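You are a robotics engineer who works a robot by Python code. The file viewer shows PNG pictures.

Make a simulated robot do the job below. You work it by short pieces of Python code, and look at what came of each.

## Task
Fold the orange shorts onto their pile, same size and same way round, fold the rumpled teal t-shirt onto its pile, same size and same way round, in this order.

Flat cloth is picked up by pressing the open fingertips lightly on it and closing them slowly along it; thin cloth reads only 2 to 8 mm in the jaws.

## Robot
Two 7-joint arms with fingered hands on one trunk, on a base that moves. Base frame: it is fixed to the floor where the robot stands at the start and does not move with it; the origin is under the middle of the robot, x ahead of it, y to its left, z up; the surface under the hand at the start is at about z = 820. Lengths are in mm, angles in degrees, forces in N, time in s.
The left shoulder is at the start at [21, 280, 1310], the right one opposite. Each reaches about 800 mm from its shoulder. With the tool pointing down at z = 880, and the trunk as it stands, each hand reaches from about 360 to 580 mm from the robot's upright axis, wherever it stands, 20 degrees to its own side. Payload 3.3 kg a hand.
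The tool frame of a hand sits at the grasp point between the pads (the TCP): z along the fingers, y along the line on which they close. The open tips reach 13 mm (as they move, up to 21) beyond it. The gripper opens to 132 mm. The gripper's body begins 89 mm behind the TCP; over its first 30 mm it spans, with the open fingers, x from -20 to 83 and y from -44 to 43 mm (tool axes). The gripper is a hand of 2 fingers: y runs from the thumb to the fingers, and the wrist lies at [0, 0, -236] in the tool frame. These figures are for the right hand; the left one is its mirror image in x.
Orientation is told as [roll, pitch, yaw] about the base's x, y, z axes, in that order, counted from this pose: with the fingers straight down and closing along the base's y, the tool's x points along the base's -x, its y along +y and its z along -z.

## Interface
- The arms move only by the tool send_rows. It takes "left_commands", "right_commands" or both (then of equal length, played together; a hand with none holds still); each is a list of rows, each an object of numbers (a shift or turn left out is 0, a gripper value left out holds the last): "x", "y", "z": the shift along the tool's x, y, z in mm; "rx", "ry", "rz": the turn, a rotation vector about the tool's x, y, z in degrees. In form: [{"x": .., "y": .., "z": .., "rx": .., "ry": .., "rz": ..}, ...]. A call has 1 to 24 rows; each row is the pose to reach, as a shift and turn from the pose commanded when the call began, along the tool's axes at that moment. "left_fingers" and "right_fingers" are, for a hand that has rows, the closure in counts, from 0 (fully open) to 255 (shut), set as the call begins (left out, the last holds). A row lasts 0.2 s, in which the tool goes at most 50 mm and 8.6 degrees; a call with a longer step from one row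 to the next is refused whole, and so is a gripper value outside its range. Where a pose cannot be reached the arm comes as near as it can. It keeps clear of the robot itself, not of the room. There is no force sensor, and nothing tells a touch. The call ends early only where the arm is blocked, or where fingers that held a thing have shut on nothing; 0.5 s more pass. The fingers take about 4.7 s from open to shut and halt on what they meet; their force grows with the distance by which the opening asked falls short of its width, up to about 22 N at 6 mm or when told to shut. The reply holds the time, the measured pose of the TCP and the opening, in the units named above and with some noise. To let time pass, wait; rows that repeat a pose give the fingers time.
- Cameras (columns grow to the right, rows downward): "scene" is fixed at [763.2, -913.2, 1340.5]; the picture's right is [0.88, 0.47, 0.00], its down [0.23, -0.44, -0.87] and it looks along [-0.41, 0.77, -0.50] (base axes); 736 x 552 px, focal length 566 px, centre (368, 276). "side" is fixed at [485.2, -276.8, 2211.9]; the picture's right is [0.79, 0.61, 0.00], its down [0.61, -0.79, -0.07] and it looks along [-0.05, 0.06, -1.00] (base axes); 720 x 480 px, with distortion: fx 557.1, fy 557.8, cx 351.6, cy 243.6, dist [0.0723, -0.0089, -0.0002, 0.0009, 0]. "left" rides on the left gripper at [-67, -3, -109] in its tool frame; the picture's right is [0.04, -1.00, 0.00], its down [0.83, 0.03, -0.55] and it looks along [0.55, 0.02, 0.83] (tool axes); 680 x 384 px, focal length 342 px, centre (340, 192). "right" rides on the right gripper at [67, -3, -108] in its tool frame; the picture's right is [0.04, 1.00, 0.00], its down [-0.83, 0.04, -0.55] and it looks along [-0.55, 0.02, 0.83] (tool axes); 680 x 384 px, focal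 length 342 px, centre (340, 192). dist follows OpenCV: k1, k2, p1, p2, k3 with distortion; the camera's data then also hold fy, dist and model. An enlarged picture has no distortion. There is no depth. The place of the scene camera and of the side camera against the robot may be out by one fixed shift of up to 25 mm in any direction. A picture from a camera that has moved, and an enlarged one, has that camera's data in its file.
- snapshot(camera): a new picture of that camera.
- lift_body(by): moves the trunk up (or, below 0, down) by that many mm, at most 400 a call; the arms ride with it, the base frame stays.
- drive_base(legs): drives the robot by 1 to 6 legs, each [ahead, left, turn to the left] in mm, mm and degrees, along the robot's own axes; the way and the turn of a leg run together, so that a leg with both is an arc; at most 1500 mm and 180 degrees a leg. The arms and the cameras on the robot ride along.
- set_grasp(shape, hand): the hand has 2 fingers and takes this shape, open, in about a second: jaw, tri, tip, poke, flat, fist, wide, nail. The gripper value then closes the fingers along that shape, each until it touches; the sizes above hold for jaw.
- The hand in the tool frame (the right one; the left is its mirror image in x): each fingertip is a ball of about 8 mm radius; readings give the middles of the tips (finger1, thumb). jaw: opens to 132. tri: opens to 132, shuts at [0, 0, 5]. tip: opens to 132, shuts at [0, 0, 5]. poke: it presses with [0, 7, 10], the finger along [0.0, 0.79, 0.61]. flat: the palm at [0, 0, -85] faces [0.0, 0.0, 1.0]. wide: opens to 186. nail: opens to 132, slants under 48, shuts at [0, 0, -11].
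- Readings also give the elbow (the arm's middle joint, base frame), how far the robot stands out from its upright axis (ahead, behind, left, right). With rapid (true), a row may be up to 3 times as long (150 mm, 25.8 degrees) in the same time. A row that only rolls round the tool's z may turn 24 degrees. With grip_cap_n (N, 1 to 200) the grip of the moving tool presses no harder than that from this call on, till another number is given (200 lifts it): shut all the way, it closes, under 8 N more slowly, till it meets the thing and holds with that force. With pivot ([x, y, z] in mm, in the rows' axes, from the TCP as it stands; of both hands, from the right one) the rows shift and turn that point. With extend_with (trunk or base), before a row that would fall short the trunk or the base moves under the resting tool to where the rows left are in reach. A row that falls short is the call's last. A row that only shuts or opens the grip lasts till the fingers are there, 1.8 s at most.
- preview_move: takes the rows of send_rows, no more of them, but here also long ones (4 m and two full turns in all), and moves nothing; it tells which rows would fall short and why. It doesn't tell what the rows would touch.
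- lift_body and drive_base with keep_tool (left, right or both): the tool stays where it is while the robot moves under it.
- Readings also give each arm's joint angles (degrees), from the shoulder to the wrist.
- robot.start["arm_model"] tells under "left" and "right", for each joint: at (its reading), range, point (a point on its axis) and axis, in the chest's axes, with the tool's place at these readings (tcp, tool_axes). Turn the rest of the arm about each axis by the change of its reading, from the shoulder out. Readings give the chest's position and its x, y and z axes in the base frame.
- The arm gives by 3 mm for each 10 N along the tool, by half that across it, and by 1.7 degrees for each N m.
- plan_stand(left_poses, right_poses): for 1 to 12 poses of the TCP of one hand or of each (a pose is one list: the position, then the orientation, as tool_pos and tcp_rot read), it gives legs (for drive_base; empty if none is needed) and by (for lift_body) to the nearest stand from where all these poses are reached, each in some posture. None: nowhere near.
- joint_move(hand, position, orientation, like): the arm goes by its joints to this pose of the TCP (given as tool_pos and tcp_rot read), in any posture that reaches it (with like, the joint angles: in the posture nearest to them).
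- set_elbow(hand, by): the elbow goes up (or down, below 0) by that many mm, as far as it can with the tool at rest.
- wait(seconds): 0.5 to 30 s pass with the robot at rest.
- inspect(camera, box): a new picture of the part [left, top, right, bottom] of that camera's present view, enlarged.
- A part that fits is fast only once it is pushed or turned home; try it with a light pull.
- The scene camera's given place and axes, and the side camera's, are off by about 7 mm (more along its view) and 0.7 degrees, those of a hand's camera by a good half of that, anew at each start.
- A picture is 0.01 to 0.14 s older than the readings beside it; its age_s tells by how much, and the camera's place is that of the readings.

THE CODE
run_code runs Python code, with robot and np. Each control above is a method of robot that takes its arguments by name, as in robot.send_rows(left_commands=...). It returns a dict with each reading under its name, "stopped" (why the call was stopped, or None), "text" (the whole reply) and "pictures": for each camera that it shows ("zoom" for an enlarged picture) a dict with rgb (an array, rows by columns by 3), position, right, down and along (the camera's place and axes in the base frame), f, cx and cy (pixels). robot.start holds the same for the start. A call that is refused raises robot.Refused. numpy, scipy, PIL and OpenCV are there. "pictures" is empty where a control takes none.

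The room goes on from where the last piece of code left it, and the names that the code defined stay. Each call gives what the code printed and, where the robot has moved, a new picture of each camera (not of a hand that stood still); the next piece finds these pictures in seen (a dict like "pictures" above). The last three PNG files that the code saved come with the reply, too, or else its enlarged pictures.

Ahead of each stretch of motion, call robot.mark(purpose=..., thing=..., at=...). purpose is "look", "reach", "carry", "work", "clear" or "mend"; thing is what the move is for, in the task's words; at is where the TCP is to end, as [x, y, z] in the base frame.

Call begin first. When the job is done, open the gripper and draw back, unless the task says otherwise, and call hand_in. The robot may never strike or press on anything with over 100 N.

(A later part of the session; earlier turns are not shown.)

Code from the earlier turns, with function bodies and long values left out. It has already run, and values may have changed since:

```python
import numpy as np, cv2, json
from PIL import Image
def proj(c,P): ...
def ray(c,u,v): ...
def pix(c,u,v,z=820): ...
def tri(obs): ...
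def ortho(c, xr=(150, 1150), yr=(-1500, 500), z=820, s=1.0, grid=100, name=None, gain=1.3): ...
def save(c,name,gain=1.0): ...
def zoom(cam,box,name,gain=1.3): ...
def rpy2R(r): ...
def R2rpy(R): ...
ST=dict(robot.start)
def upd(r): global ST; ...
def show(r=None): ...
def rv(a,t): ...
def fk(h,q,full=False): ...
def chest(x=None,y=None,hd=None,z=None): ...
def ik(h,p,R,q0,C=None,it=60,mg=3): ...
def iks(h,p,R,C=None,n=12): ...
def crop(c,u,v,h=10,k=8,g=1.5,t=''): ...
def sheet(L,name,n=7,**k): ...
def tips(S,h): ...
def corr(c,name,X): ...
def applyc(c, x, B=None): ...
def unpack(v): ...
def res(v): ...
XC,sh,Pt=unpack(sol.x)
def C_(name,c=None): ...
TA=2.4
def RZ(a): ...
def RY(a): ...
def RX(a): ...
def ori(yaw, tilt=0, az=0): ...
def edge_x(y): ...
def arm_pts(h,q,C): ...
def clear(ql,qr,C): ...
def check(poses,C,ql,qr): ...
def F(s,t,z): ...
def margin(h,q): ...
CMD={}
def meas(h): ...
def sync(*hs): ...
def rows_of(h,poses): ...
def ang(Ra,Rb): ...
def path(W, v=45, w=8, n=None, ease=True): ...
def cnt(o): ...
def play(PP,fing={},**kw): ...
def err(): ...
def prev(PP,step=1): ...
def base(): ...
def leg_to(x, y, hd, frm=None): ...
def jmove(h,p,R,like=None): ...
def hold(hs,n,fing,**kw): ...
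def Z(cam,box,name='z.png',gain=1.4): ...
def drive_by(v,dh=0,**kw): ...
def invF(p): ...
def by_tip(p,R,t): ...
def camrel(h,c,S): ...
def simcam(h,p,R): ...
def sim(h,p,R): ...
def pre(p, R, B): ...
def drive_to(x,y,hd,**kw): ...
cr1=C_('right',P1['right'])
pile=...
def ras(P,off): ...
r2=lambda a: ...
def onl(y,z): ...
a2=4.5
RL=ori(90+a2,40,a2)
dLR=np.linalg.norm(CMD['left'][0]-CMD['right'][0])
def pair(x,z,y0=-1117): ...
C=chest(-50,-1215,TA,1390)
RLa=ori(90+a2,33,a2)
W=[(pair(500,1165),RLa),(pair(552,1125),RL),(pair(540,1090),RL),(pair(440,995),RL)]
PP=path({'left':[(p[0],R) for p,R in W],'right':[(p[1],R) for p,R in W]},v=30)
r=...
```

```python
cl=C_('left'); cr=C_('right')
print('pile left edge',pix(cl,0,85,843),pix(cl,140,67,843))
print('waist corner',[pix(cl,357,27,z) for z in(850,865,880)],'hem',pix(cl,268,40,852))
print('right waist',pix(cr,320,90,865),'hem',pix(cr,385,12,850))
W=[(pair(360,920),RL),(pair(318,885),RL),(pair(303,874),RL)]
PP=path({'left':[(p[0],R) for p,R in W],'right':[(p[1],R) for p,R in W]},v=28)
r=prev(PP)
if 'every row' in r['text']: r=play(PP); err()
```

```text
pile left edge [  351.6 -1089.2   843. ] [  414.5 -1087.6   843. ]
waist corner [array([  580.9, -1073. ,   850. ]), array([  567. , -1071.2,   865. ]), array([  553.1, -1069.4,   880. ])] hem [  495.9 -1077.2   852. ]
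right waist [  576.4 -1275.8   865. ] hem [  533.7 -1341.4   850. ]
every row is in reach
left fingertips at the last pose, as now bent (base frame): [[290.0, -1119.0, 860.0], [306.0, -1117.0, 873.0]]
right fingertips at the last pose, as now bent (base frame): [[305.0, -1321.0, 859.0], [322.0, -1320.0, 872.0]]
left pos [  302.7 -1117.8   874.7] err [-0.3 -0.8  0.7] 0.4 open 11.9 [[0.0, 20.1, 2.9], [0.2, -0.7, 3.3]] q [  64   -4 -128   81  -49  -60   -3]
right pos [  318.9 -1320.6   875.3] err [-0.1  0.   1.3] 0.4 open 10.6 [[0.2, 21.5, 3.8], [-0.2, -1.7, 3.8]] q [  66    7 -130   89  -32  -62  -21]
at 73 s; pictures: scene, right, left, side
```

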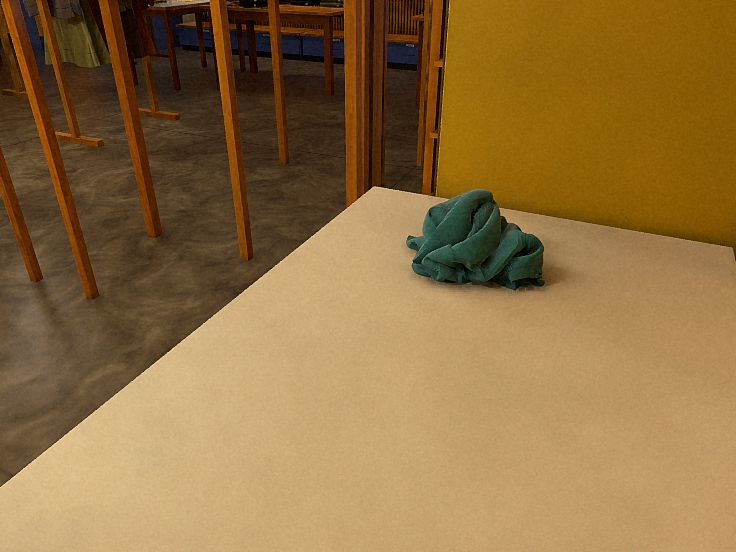

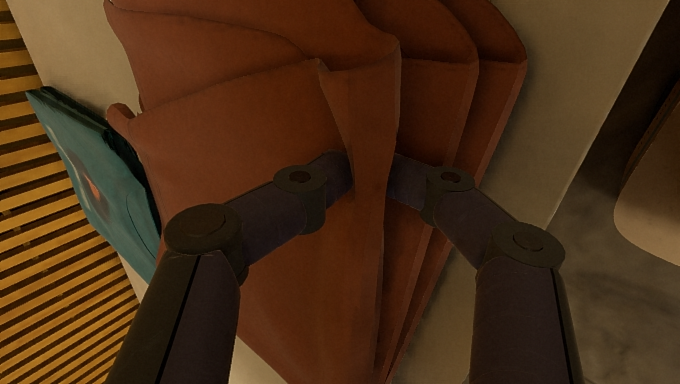

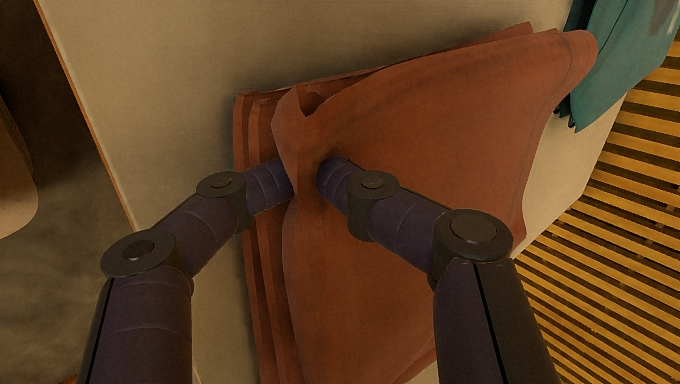

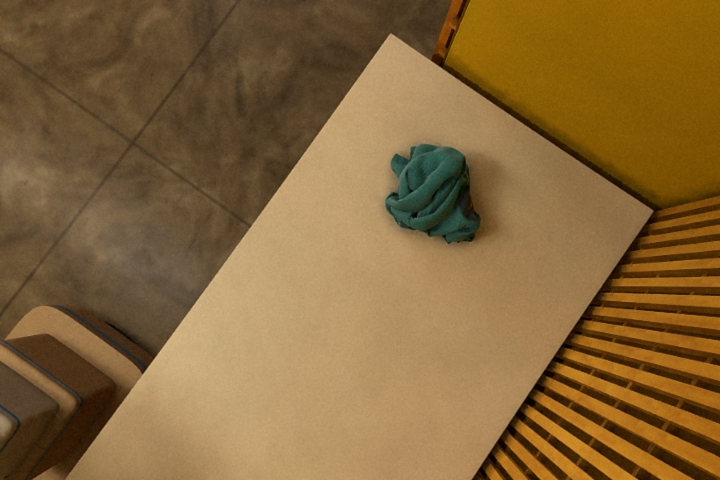

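```python
robot.mark(purpose='clear',thing='orange shorts',at=[400,-1040,1130])
def rel(h,d,R=None): return (CMD[h][0]+np.array(d,float),CMD[h][1] if R is None else R)
PP={h:[rel(h,d) for d in([0,0,1],[0,0,1],[-1,0,2],[-3,0,2],[-10,0,3],[-24,0,5],[-42,0,14],[-52,0,40])] for h in('left','right')}
r=prev(PP)
if 'every row' in r['text']:
    r=play(PP,{'left':cnt(44),'right':cnt(44)}); err()
    Rv=ori(90+a2,12,0)
    PP=path({'left':[rel('left',[25,15,90],ori(90+a2,32,0)),((410,-1045,1130),Rv)],'right':[rel('right',[10,-15,90],ori(90+a2,32,0)),((410,-1420,1130),Rv)]})
    r=prev(PP)
    if 'every row' in r['text']: r=play(PP); err()
```

```text
every row is in reach
left fingertips at the last pose, as now bent (base frame): [[238.0, -1119.0, 900.0], [254.0, -1117.0, 913.0]]
right fingertips at the last pose, as now bent (base frame): [[253.0, -1321.0, 899.0], [270.0, -1320.0, 912.0]]
left pos [  250.5 -1117.9   914.1] err [-0.5 -0.9  0.1] 0.1 open 44.6 [[0.1, 30.9, 5.2], [-0.1, -30.8, 4.4]] q [  50    3 -101   93  -84  -81    7]
right pos [  266.3 -1320.3   913.7] err [-0.7  0.3 -0.3] 0.2 open 43.9 [[-0.7, 30.2, 5.9], [-0.1, -31.2, 4.8]] q [  57   14 -111  103  -54  -78  -18]
left hand would fall short: row 7, 8 (row 7: joint 6 at its end (1 is at the shoulder); short by 32.0 mm and 3.0 degrees; another posture of the arm reaches the last pose; with extend_with the robot looks for a place from which the rows are in reach)
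left fingertips at the last pose, as now bent (base frame): [[380.0, -1048.0, 1119.0], [441.0, -1043.0, 1132.0]]
right fingertips at the last pose, as now bent (base frame): [[382.0, -1422.0, 1118.0], [441.0, -1417.0, 1132.0]]
at 76 s; pictures: scene, right, left, side
```

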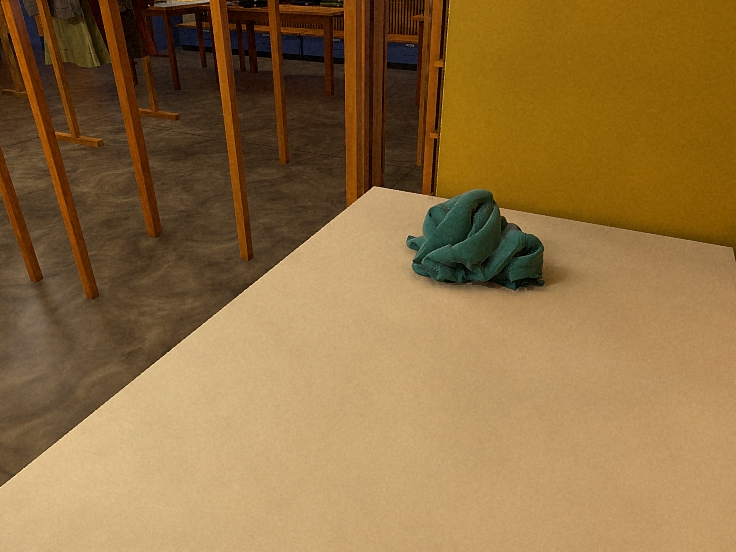

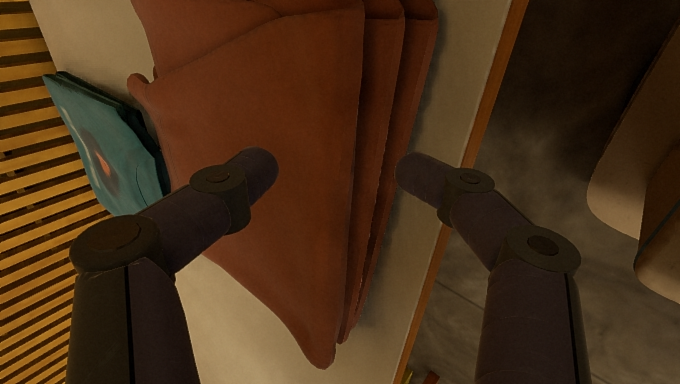

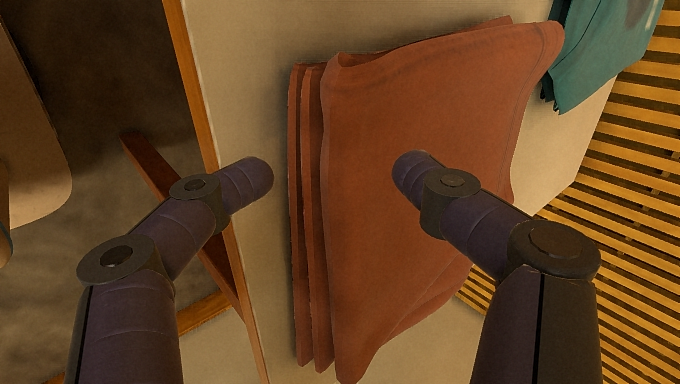

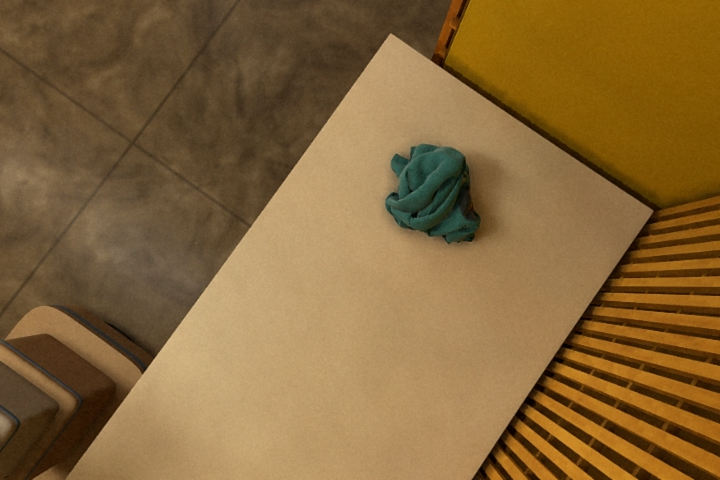

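```python
P7=dict(seen)
PP=path({'left':[rel('left',[70,20,90],ori(70,38,0)),((560,-1020,1200),ori(TA,50,TA))],'right':[rel('right',[35,5,90],ori(115,36,0)),((315,-1265,1160),ori(180+TA,30,TA))]},v=48,w=8.3)
r=prev(PP)
if 'every row' in r['text']: r=play(PP); err()
```

```text
every row is in reach
left fingertips at the last pose, as now bent (base frame): [[562.0, -989.0, 1198.0], [564.0, -1051.0, 1198.0]]
right fingertips at the last pose, as now bent (base frame): [[319.0, -1295.0, 1155.0], [316.0, -1234.0, 1156.0]]
left pos [  559.5 -1019.   1200.9] err [-0.5  1.   0.9] 0.4 open 44.6 [[0.2, 29.5, 4.9], [-0.1, -30.8, 4.4]] q [  76   17  -58   70  -61  -55 -160]
right pos [  314.9 -1265.1  1159.7] err [-0.1 -0.1 -0.3] 0.2 open 43.6 [[-0.7, 30.2, 5.9], [-0.1, -31.2, 4.8]] q [ 119   -3 -111  114  -71  -10  -65]
at 80 s; pictures: scene, right, left, side
```

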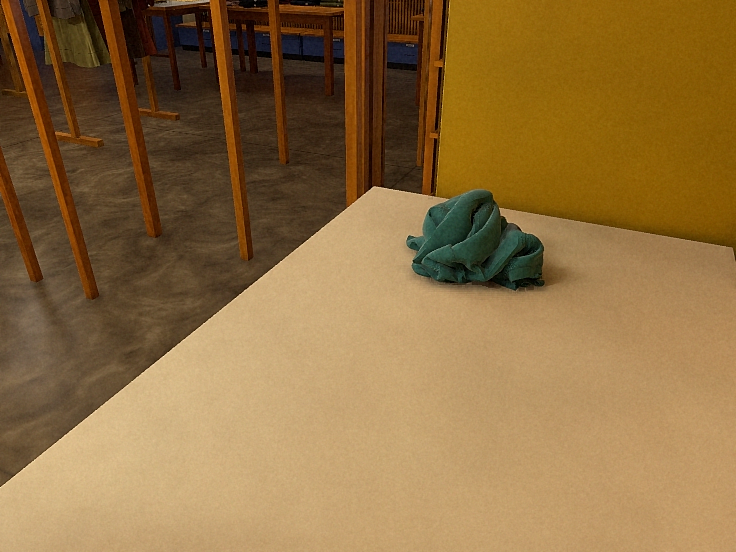

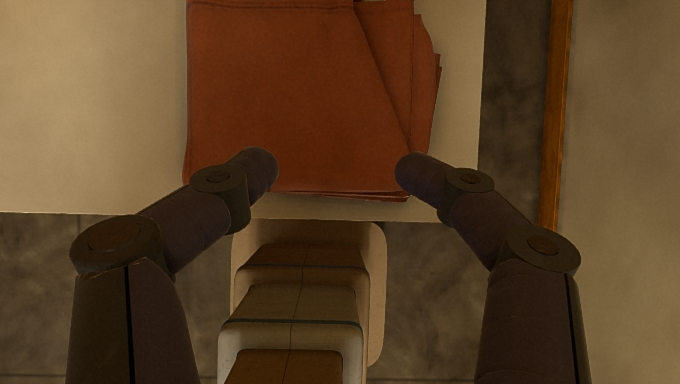

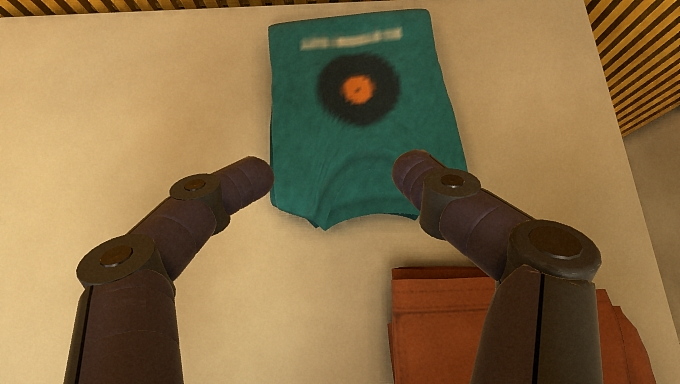

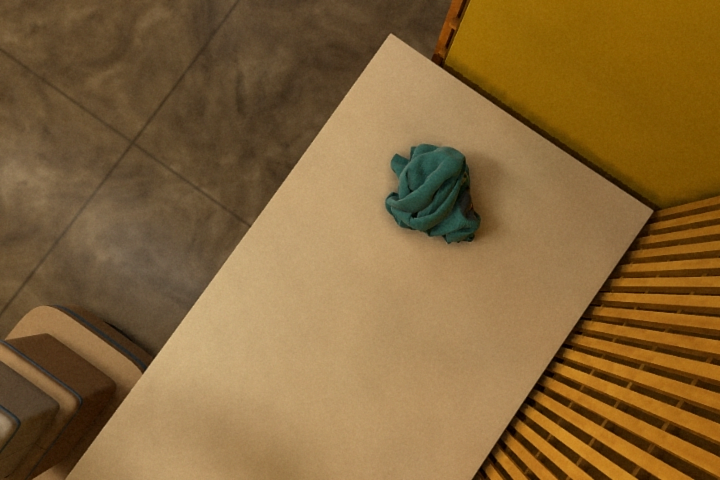

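```python
P8=dict(seen); cl8=C_('left'); cr8=C_('right')
def outline(im,P,xr,yr,s,col=(0,255,255)):
    q=np.stack([(yr[1]-P[:,1])*s,(xr[1]-P[:,0])*s],1).round().astype(np.int32); cv2.polylines(im,[q],True,col,1); return im
xr,yr=(230,650),(-1480,-1000)
a=outline(ortho(cr8,xr,yr,z=858,s=1.4,grid=50,gain=1.8),pile,xr,yr,1.4); b=outline(ortho(cl8,xr,yr,z=858,s=1.4,grid=50,gain=1.5),pile,xr,yr,1.4)
Image.fromarray(np.hstack([a,b])).save('a.png')
ZT2=Z('left',[230,0,520,250],'c.png',1.5)
print('far left',tri([(cl8,269,25),(cr1,354,349)]),'far right',tri([(cl8,429,9),(cr1,228,354)]),'print',tri([(cl8,358,90),(cr1,282,310)]))
ortho(ZT2,xr=(560,1020),yr=(-1250,-840),z=858,s=2,grid=50,name='b.png',gain=1.5)
```

```text
far left (array([ 959.5, -882.7,  842.6]), [array([0.2, 0.1]), array([0.1, 0.1])]) far right (array([  986.6, -1154.5,   846.3]), [array([-0.9, -0.1]), array([-0.7, -0.1])]) print (array([  827. , -1033.9,   849.9]), [array([-0.7, -0.2]), array([-0.6, -0.2])])
at 80 s; pictures: a.png, c.png, b.png
```

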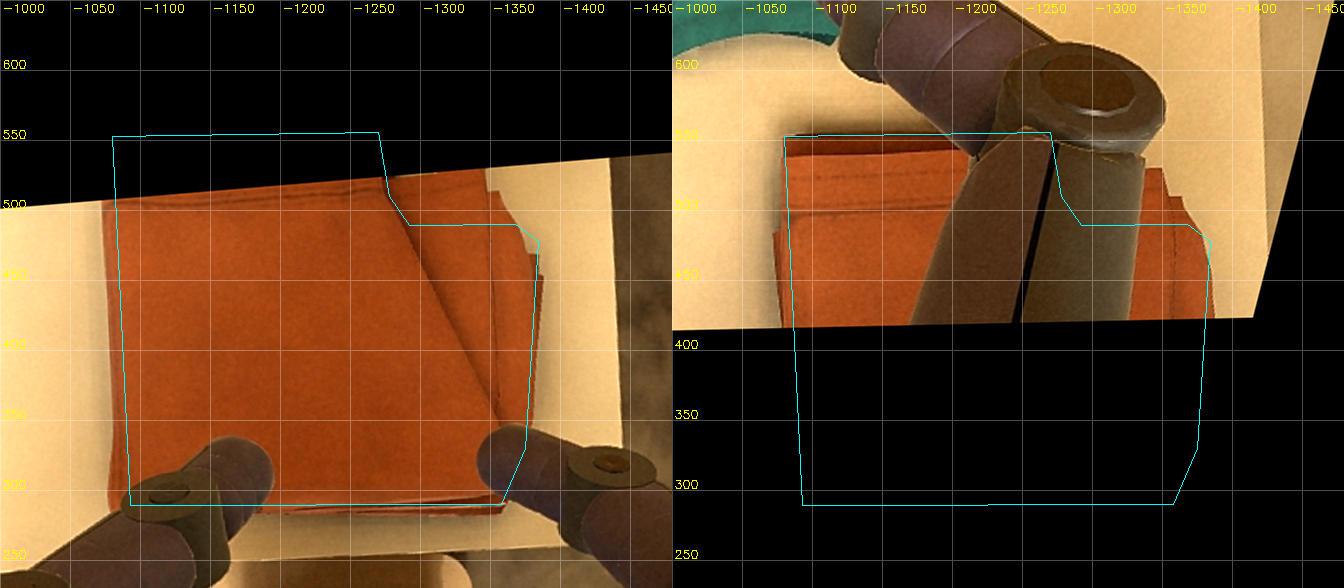

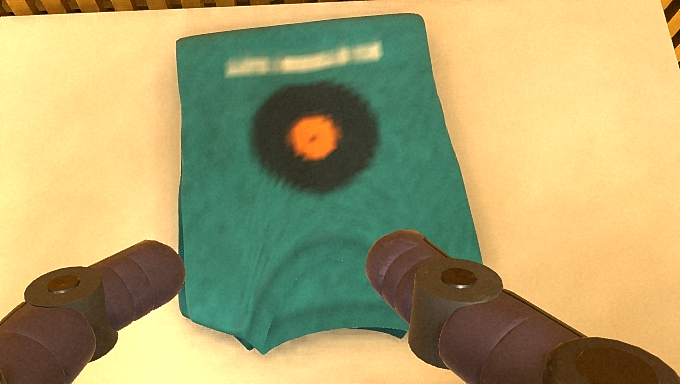

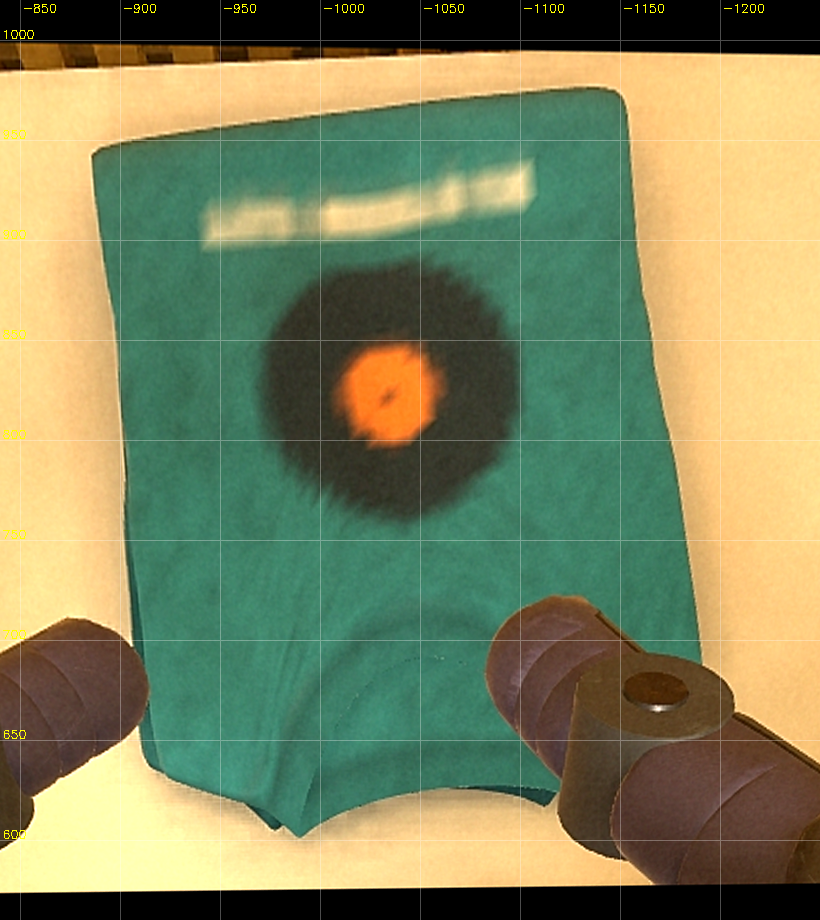

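```python
def enh(c,name,g=2.2,gam=0.8):
    im=c['rgb'].astype(float)/255; im=np.clip(im*g,0,1)**gam; Image.fromarray((im*255).astype(np.uint8)).save(name)
def ZE(cam,box,name,g=2.2,gam=0.85):
    c=applyc(robot.inspect(camera=cam,box=[float(b) for b in box])['pictures']['zoom'],XC[cam]); enh(c,name,g,gam); return c
h1=ZE('side',[375,135,525,255],'a.png')
h2=ZE('scene',[465,205,565,300],'b.png',2.6)
h3=ZE('scene',[398,200,508,295],'c.png',2.6)
```

```text
at 80 s; pictures: a.png, b.png, c.png
```

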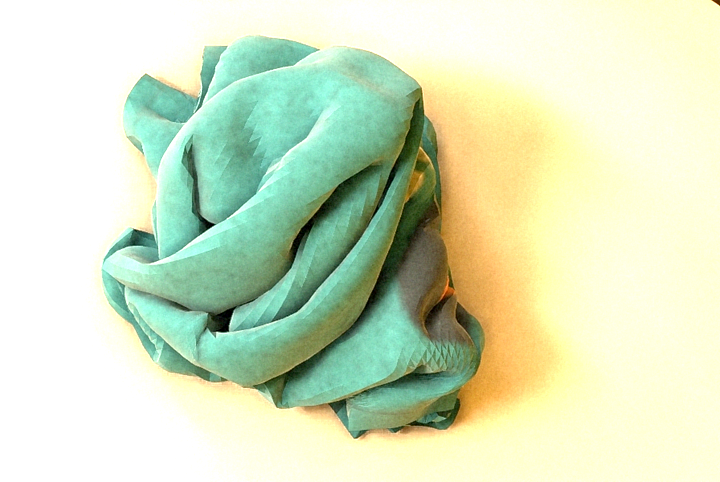

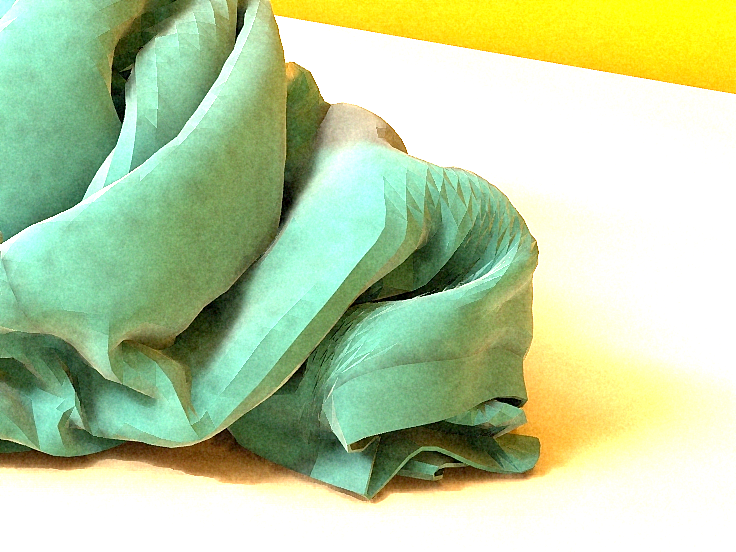

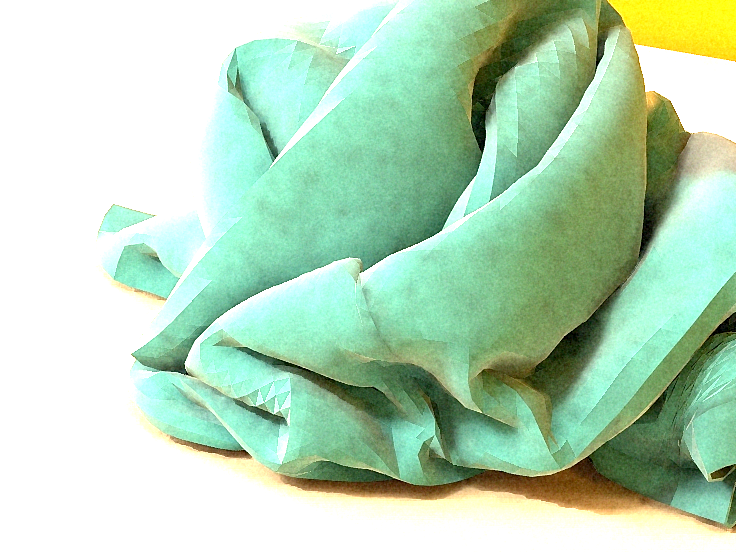

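```python
h4=ZE('side',[435,205,489,250],'a.png',2.4)
h5=ZE('scene',[495,240,555,295],'b.png',2.6)
print(tri([(C_('side'),437,62),(C_('scene'),428,193)]))
print('top',tri([(h1,418,90),(h2,255,0)]))
ortho(h1,xr=(340,700),yr=(-120,200),z=850,s=2.4,grid=50,name='c.png',gain=2)
```

```text
(array([322.6, 300.5, 823.1]), [array([0.3, 0.1]), array([-0.4,  0. ])])
top (array([526.6, 127.8, 896.8]), [array([7.4, 2.7]), array([-13.9,   0.3])])
at 80 s; pictures: a.png, b.png, c.png
```

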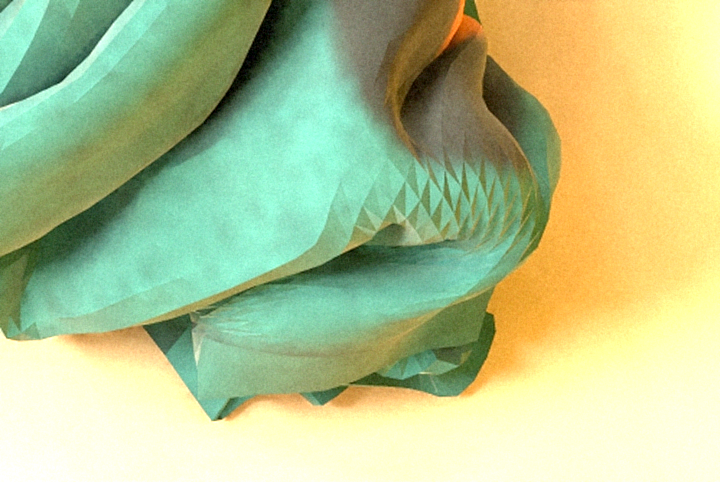

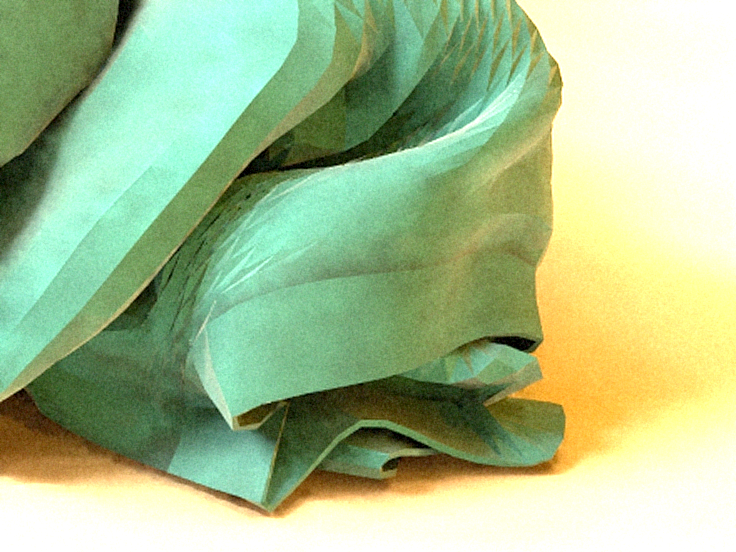

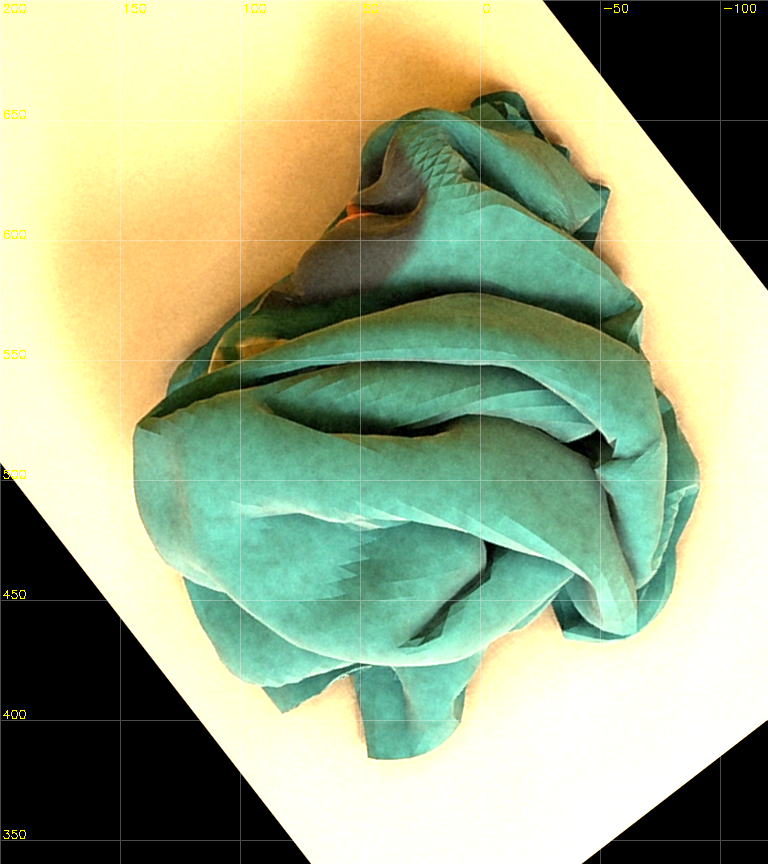

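```python
for n,a,b in(('A',(217,420),(271,512)),('frontfold',(197,385),(235,430)),('Bpiece',(320,404),(392,472)),('backR',(455,395),(548,462)),('seam',(145,325),(30,398))):
    print(n,tri([(h4,*a),(h5,*b)]))
robot.mark(purpose='reach',thing='teal t-shirt',at=[615,-45,835])
r=drive_to(55,-205,-14); err()
r=upd(robot.lift_body(by=-140)); sync(); err()
```

```text
A (array([625.5, -48.5, 821.4]), [array([3.6, 1.4]), array([-5.3,  0.2])])
frontfold (array([616.4, -46.9, 834.5]), [array([6.1, 2.3]), array([-8.9,  0.2])])
Bpiece (array([641.8, -31.5, 824.9]), [array([3.8, 1.5]), array([-5.7,  0.2])])
backR (array([665.1, -10.3, 822.1]), [array([1.8, 0.7]), array([-2.8,  0.2])])
seam (array([589.7, -45.7, 833.1]), [array([-32.4, -12. ]), array([46. ,  0.1])])
base [  53.1 -211.   -13.8]
left pos [ 734.2 -203.7 1200.7] err [0. 0. 0.] 0.0 open 44.6 [[0.2, 29.5, 4.9], [-0.1, -30.8, 4.4]] q [  76   17  -58   70  -61  -55 -160]
right pos [ 431.  -372.7 1160.3] err [0. 0. 0.] 0.0 open 43.6 [[-0.7, 30.2, 5.9], [-0.1, -31.2, 4.8]] q [ 119   -3 -111  114  -71   -9  -64]
left pos [ 733.5 -204.4 1061.9] err [0. 0. 0.] 0.0 open 44.6 [[0.2, 29.5, 4.9], [-0.1, -30.8, 4.4]] q [  89   19  -82   72  -59  -41 -142]
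right pos [ 430.9 -373.2 1020.8] err [0. 0. 0.] 0.0 open 43.6 [[-0.7, 30.2, 5.9], [-0.1, -31.2, 4.8]] q [ 110   -1 -101  113  -84  -14  -67]
at 88 s; pictures: scene, right, left, side
```

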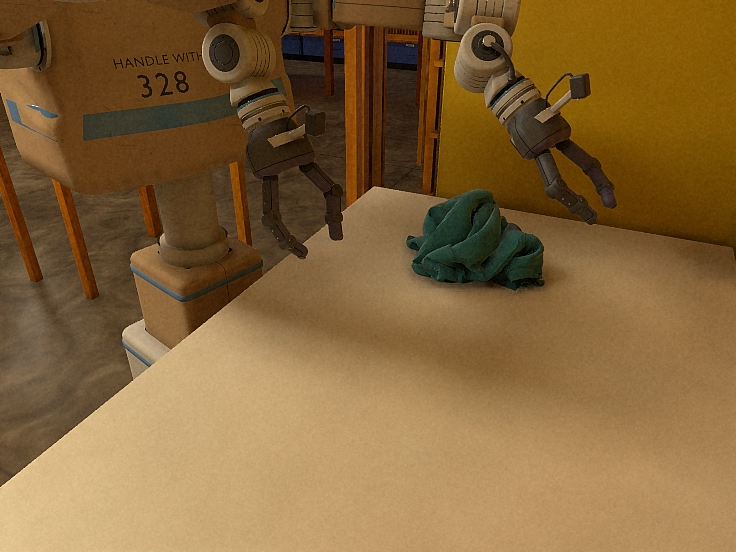

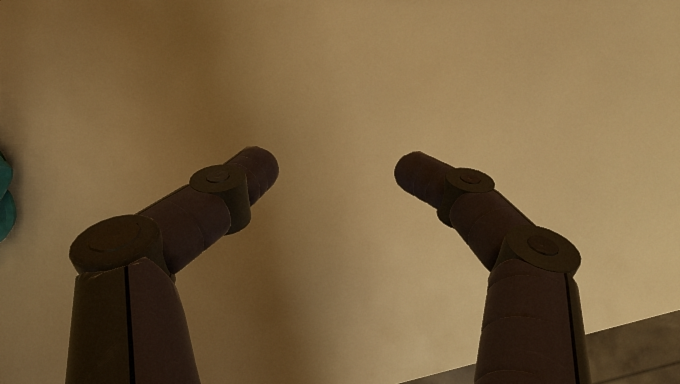

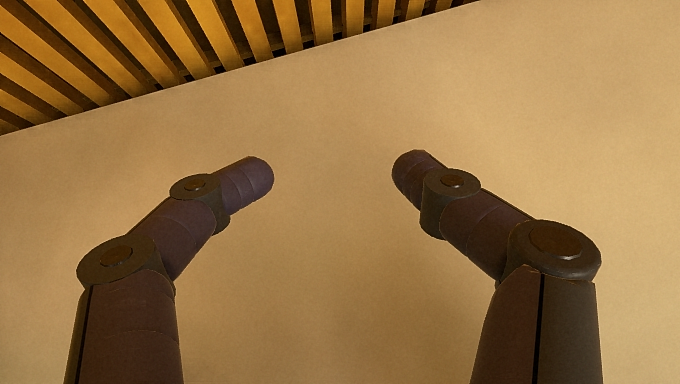

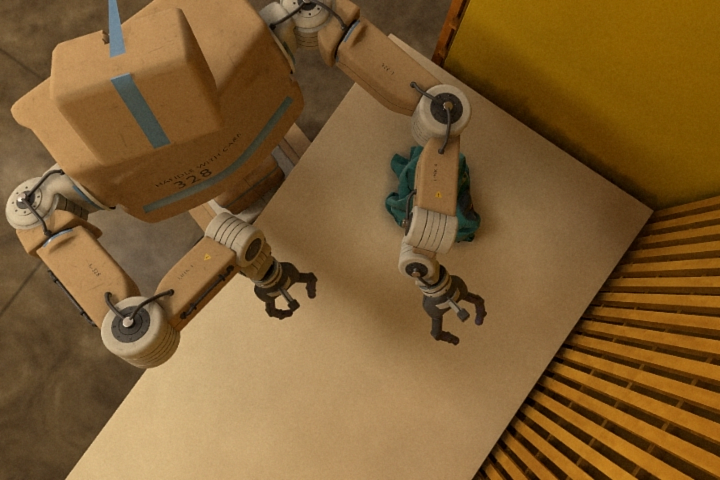

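```python
RA=ori(-40,0)
PP=path({'left':[((660,-75,960),ori(-32,12,-30)),((632,-52,905),RA)]})
r=prev(PP)
if 'every row' in r['text']: r=play(PP,{'left':cnt(26)}); err()
```

```text
every row is in reach
left fingertips at the last pose, as now bent (base frame): [[651.0, -29.0, 899.0], [612.0, -76.0, 899.0]]
left pos [634.  -51.7 904.1] err [ 2.   0.3 -0.9] 0.3 open 25.1 [[0.2, 20.6, 4.7], [0.4, -20.4, 4.7]] q [  96   11 -130   41  -65   32 -170]
right pos [ 430.9 -373.  1020.3] err [ 0.   0.2 -0.5] 0.1 open 43.6 [[-0.7, 30.2, 5.9], [-0.1, -31.2, 4.8]] q [ 111   -1 -101  113  -84  -14  -66]
at 91 s; pictures: scene, left, side
```

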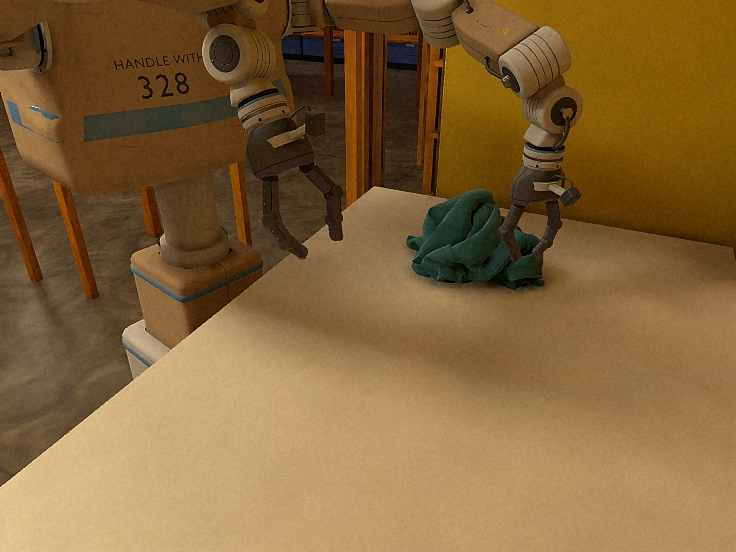

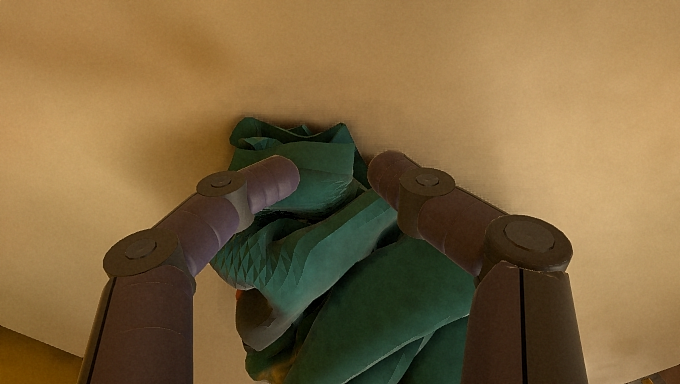

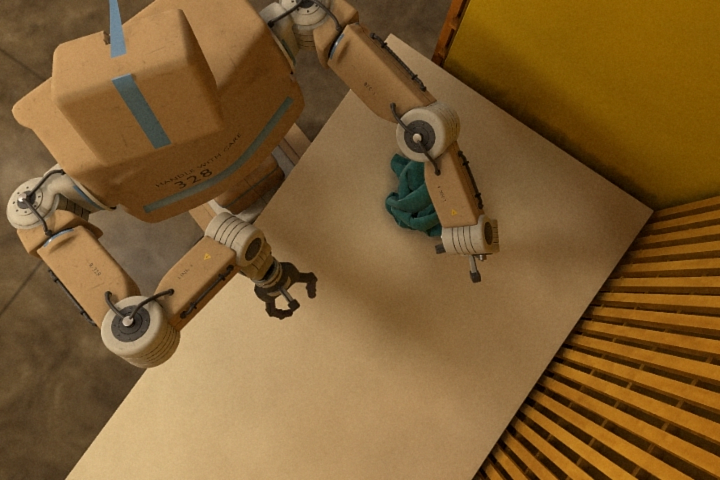

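```python
h6=ZE('left',[215,100,400,215],'a.png',3.0)
h7=ZE('scene',[485,235,565,300],'b.png',2.8)
print(tri([(C_('left'),345,123),(h4,217,420),(h5,271,512)]))
print(pix(C_('left'),345,123,822),pix(C_('left'),370,178,822))
```

```text
(array([624.4, -49.1, 822.7]), [array([-2.6, -2.9]), array([-0.6,  0.1]), array([-11.3,  -6.2])])
[621.8 -48.8 822. ] [582.7 -35.5 822. ]
at 91 s; pictures: a.png, b.png
```

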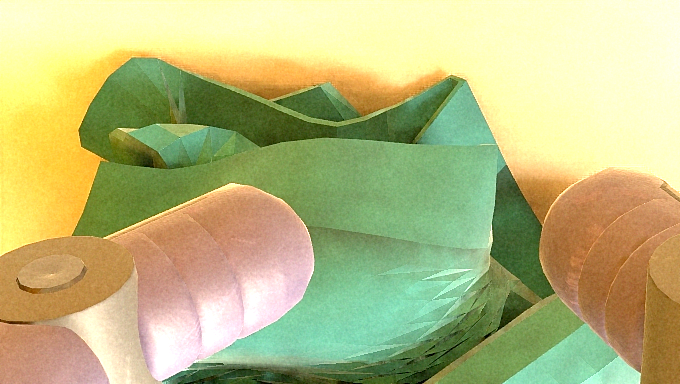

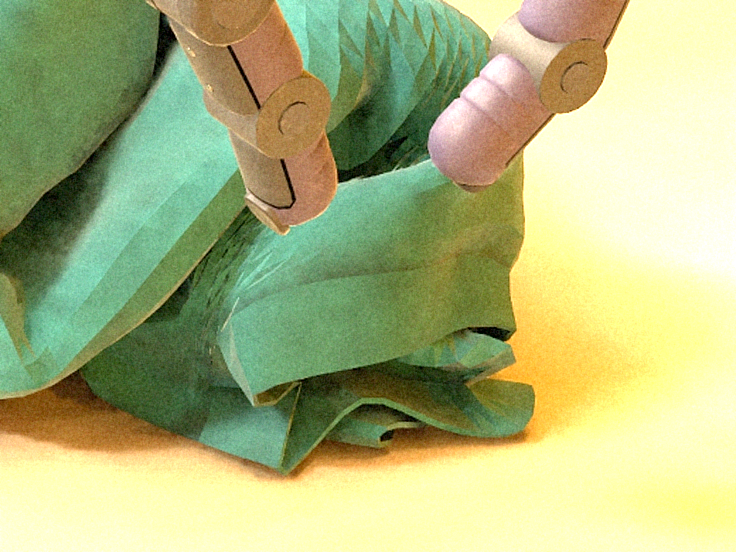

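```python
PP=path({'left':[((616,-42,865),RA),((614,-40,841),RA)]},v=25)
r=play(PP); err()
h6=ZE('left',[230,110,450,235],'a.png',3.0)
r=hold(['left'],1,{'left':255}); err()
h7=ZE('scene',[485,235,565,300],'b.png',2.8)
```

```text
left pos [615.  -39.5 840.9] err [ 1.   0.5 -0.1] 0.3 open 25.4 [[-0.5, 19.6, 5.2], [0.4, -20.4, 4.7]] q [  89   16 -127   47  -60   23 -167]
right pos [ 430.9 -373.1 1020.2] err [ 0.   0.1 -0.6] 0.1 open 43.6 [[-0.7, 30.2, 5.9], [-0.1, -31.2, 4.8]] q [ 111   -1 -101  113  -84  -14  -67]
left pos [615.1 -39.4 840.8] err [ 1.1  0.6 -0.2] 0.3 open 0.0 [[0.8, 9.7, 5.3], [-0.1, -4.6, 5.1]] q [  89   16 -127   47  -60   23 -167]
right pos [ 431.1 -373.  1020.1] err [ 0.2  0.2 -0.7] 0.1 open 43.6 [[-0.7, 30.2, 5.9], [-0.1, -31.2, 4.8]] q [ 111   -1 -101  113  -84  -14  -67]
at 94 s; pictures: scene, left, side, a.png, b.png
```

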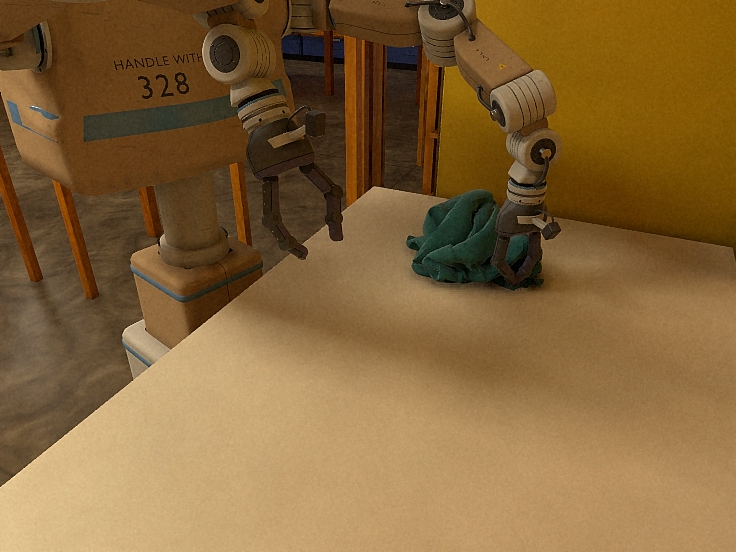

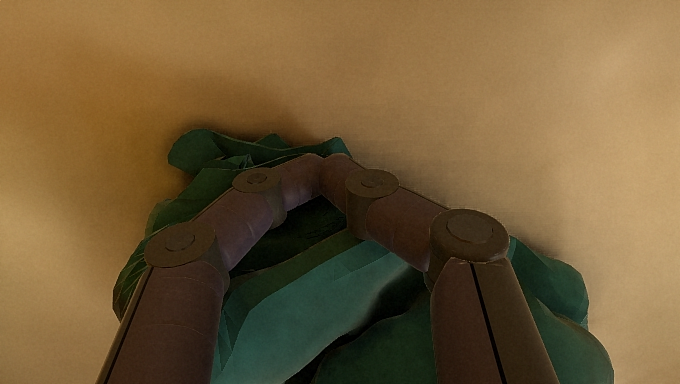

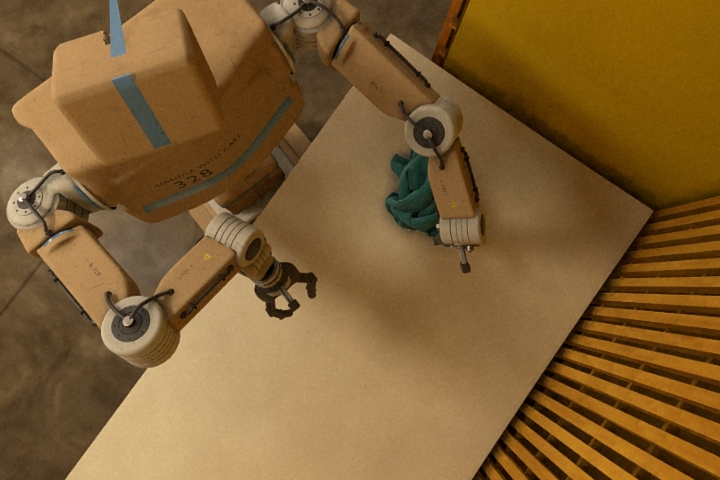

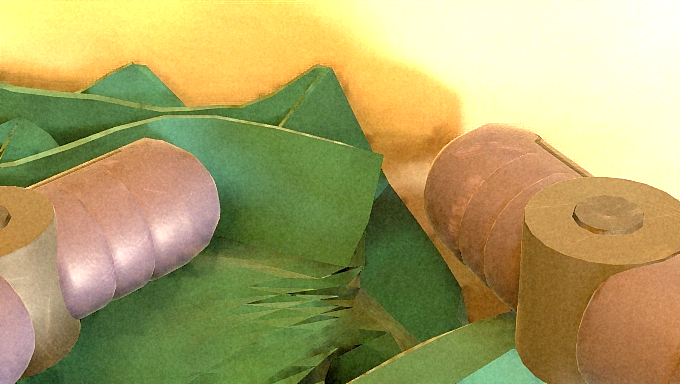

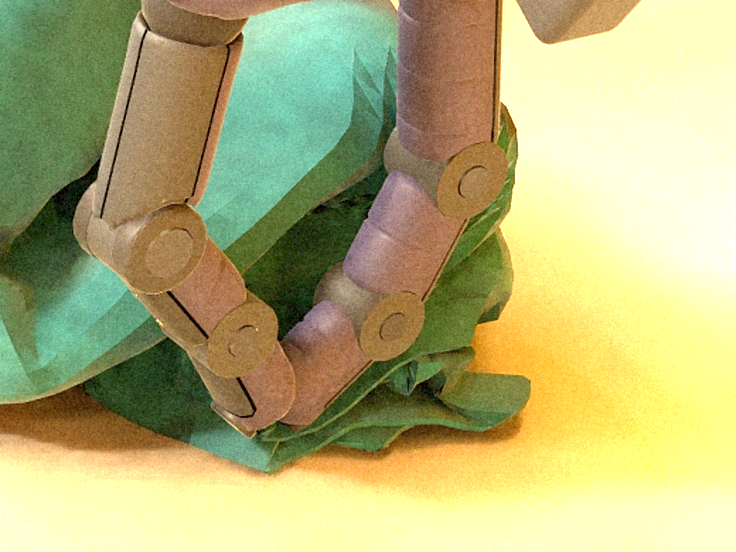

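```python
robot.mark(purpose='mend',thing='teal t-shirt',at=[610,-39,833])
PP={'left':[((614,-40,848),RA),((612,-40,853),RA),((611,-40,853),RA),((610,-40,852),RA),((610,-40,848),RA),((610,-40,840),RA),((610,-40,832.5),RA)]}
PP={'left':[(np.array(p,float),R) for p,R in PP['left']]}
r=play(PP,{'left':cnt(30)}); err()
h6=ZE('left',[230,110,450,235],'a.png',3.0)
```

```text
left pos [611.6 -38.6 836.5] err [1.6 1.4 4. ] 0.7 open 31.4 [[0.3, 21.8, 3.8], [0.5, -23.2, 4.3]] q [  89   16 -127   49  -59   21 -166]
right pos [ 430.5 -373.2 1020.2] err [-0.4  0.  -0.6] 0.1 open 43.6 [[-0.7, 30.2, 5.9], [-0.1, -31.2, 4.8]] q [ 111   -1 -101  112  -84  -14  -67]
at 97 s; pictures: scene, left, side, a.png
```

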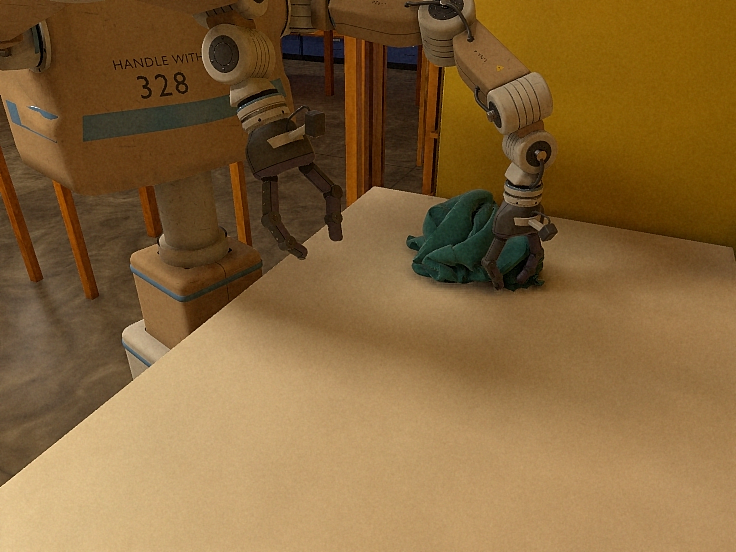

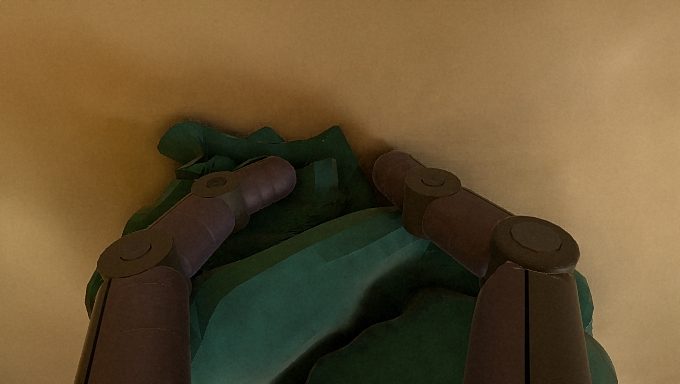

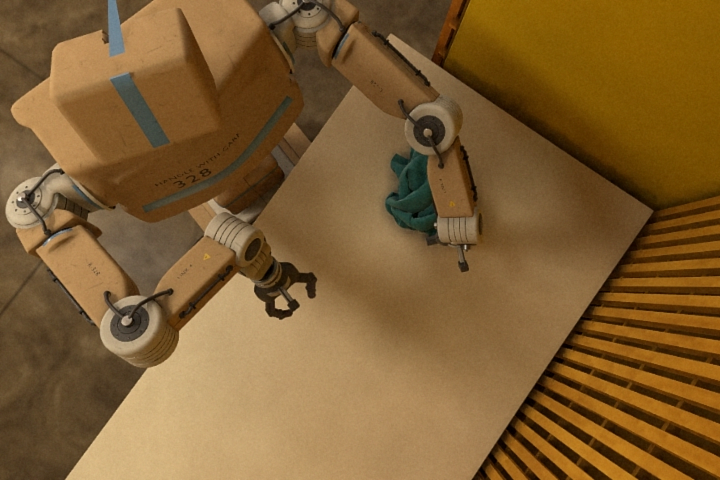

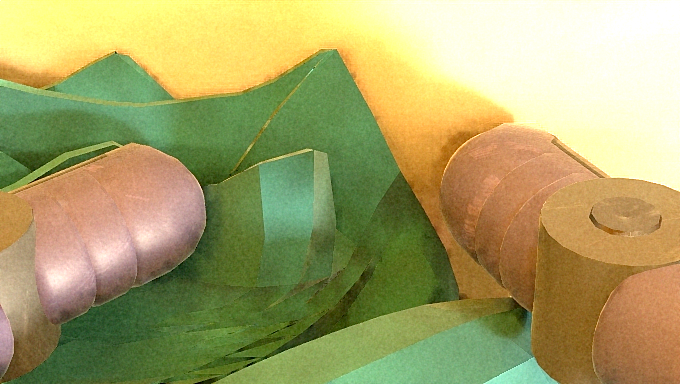

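```python
r=play({'left':[rel('left',[0,0,-1]),rel('left',[0,0,-1])]},{'left':255})
if ST['left_opening']>12: r=hold(['left'],1,{'left':255})
err()
h6=ZE('left',[230,90,450,235],'a.png',3.0)
h7=ZE('scene',[485,235,565,300],'b.png',2.8)
```

```text
left pos [612.2 -38.8 834.4] err [2.2 1.2 2.9] 0.6 open 10.2 [[0.2, 16.2, 2.0], [0.2, 1.0, 1.5]] q [  88   16 -127   48  -59   21 -166]
right pos [ 430.9 -373.2 1020.2] err [ 0.   0.  -0.6] 0.1 open 43.6 [[-0.7, 30.2, 5.9], [-0.1, -31.2, 4.8]] q [ 111   -1 -101  112  -84  -14  -67]
at 102 s; pictures: scene, left, side, a.png, b.png
```

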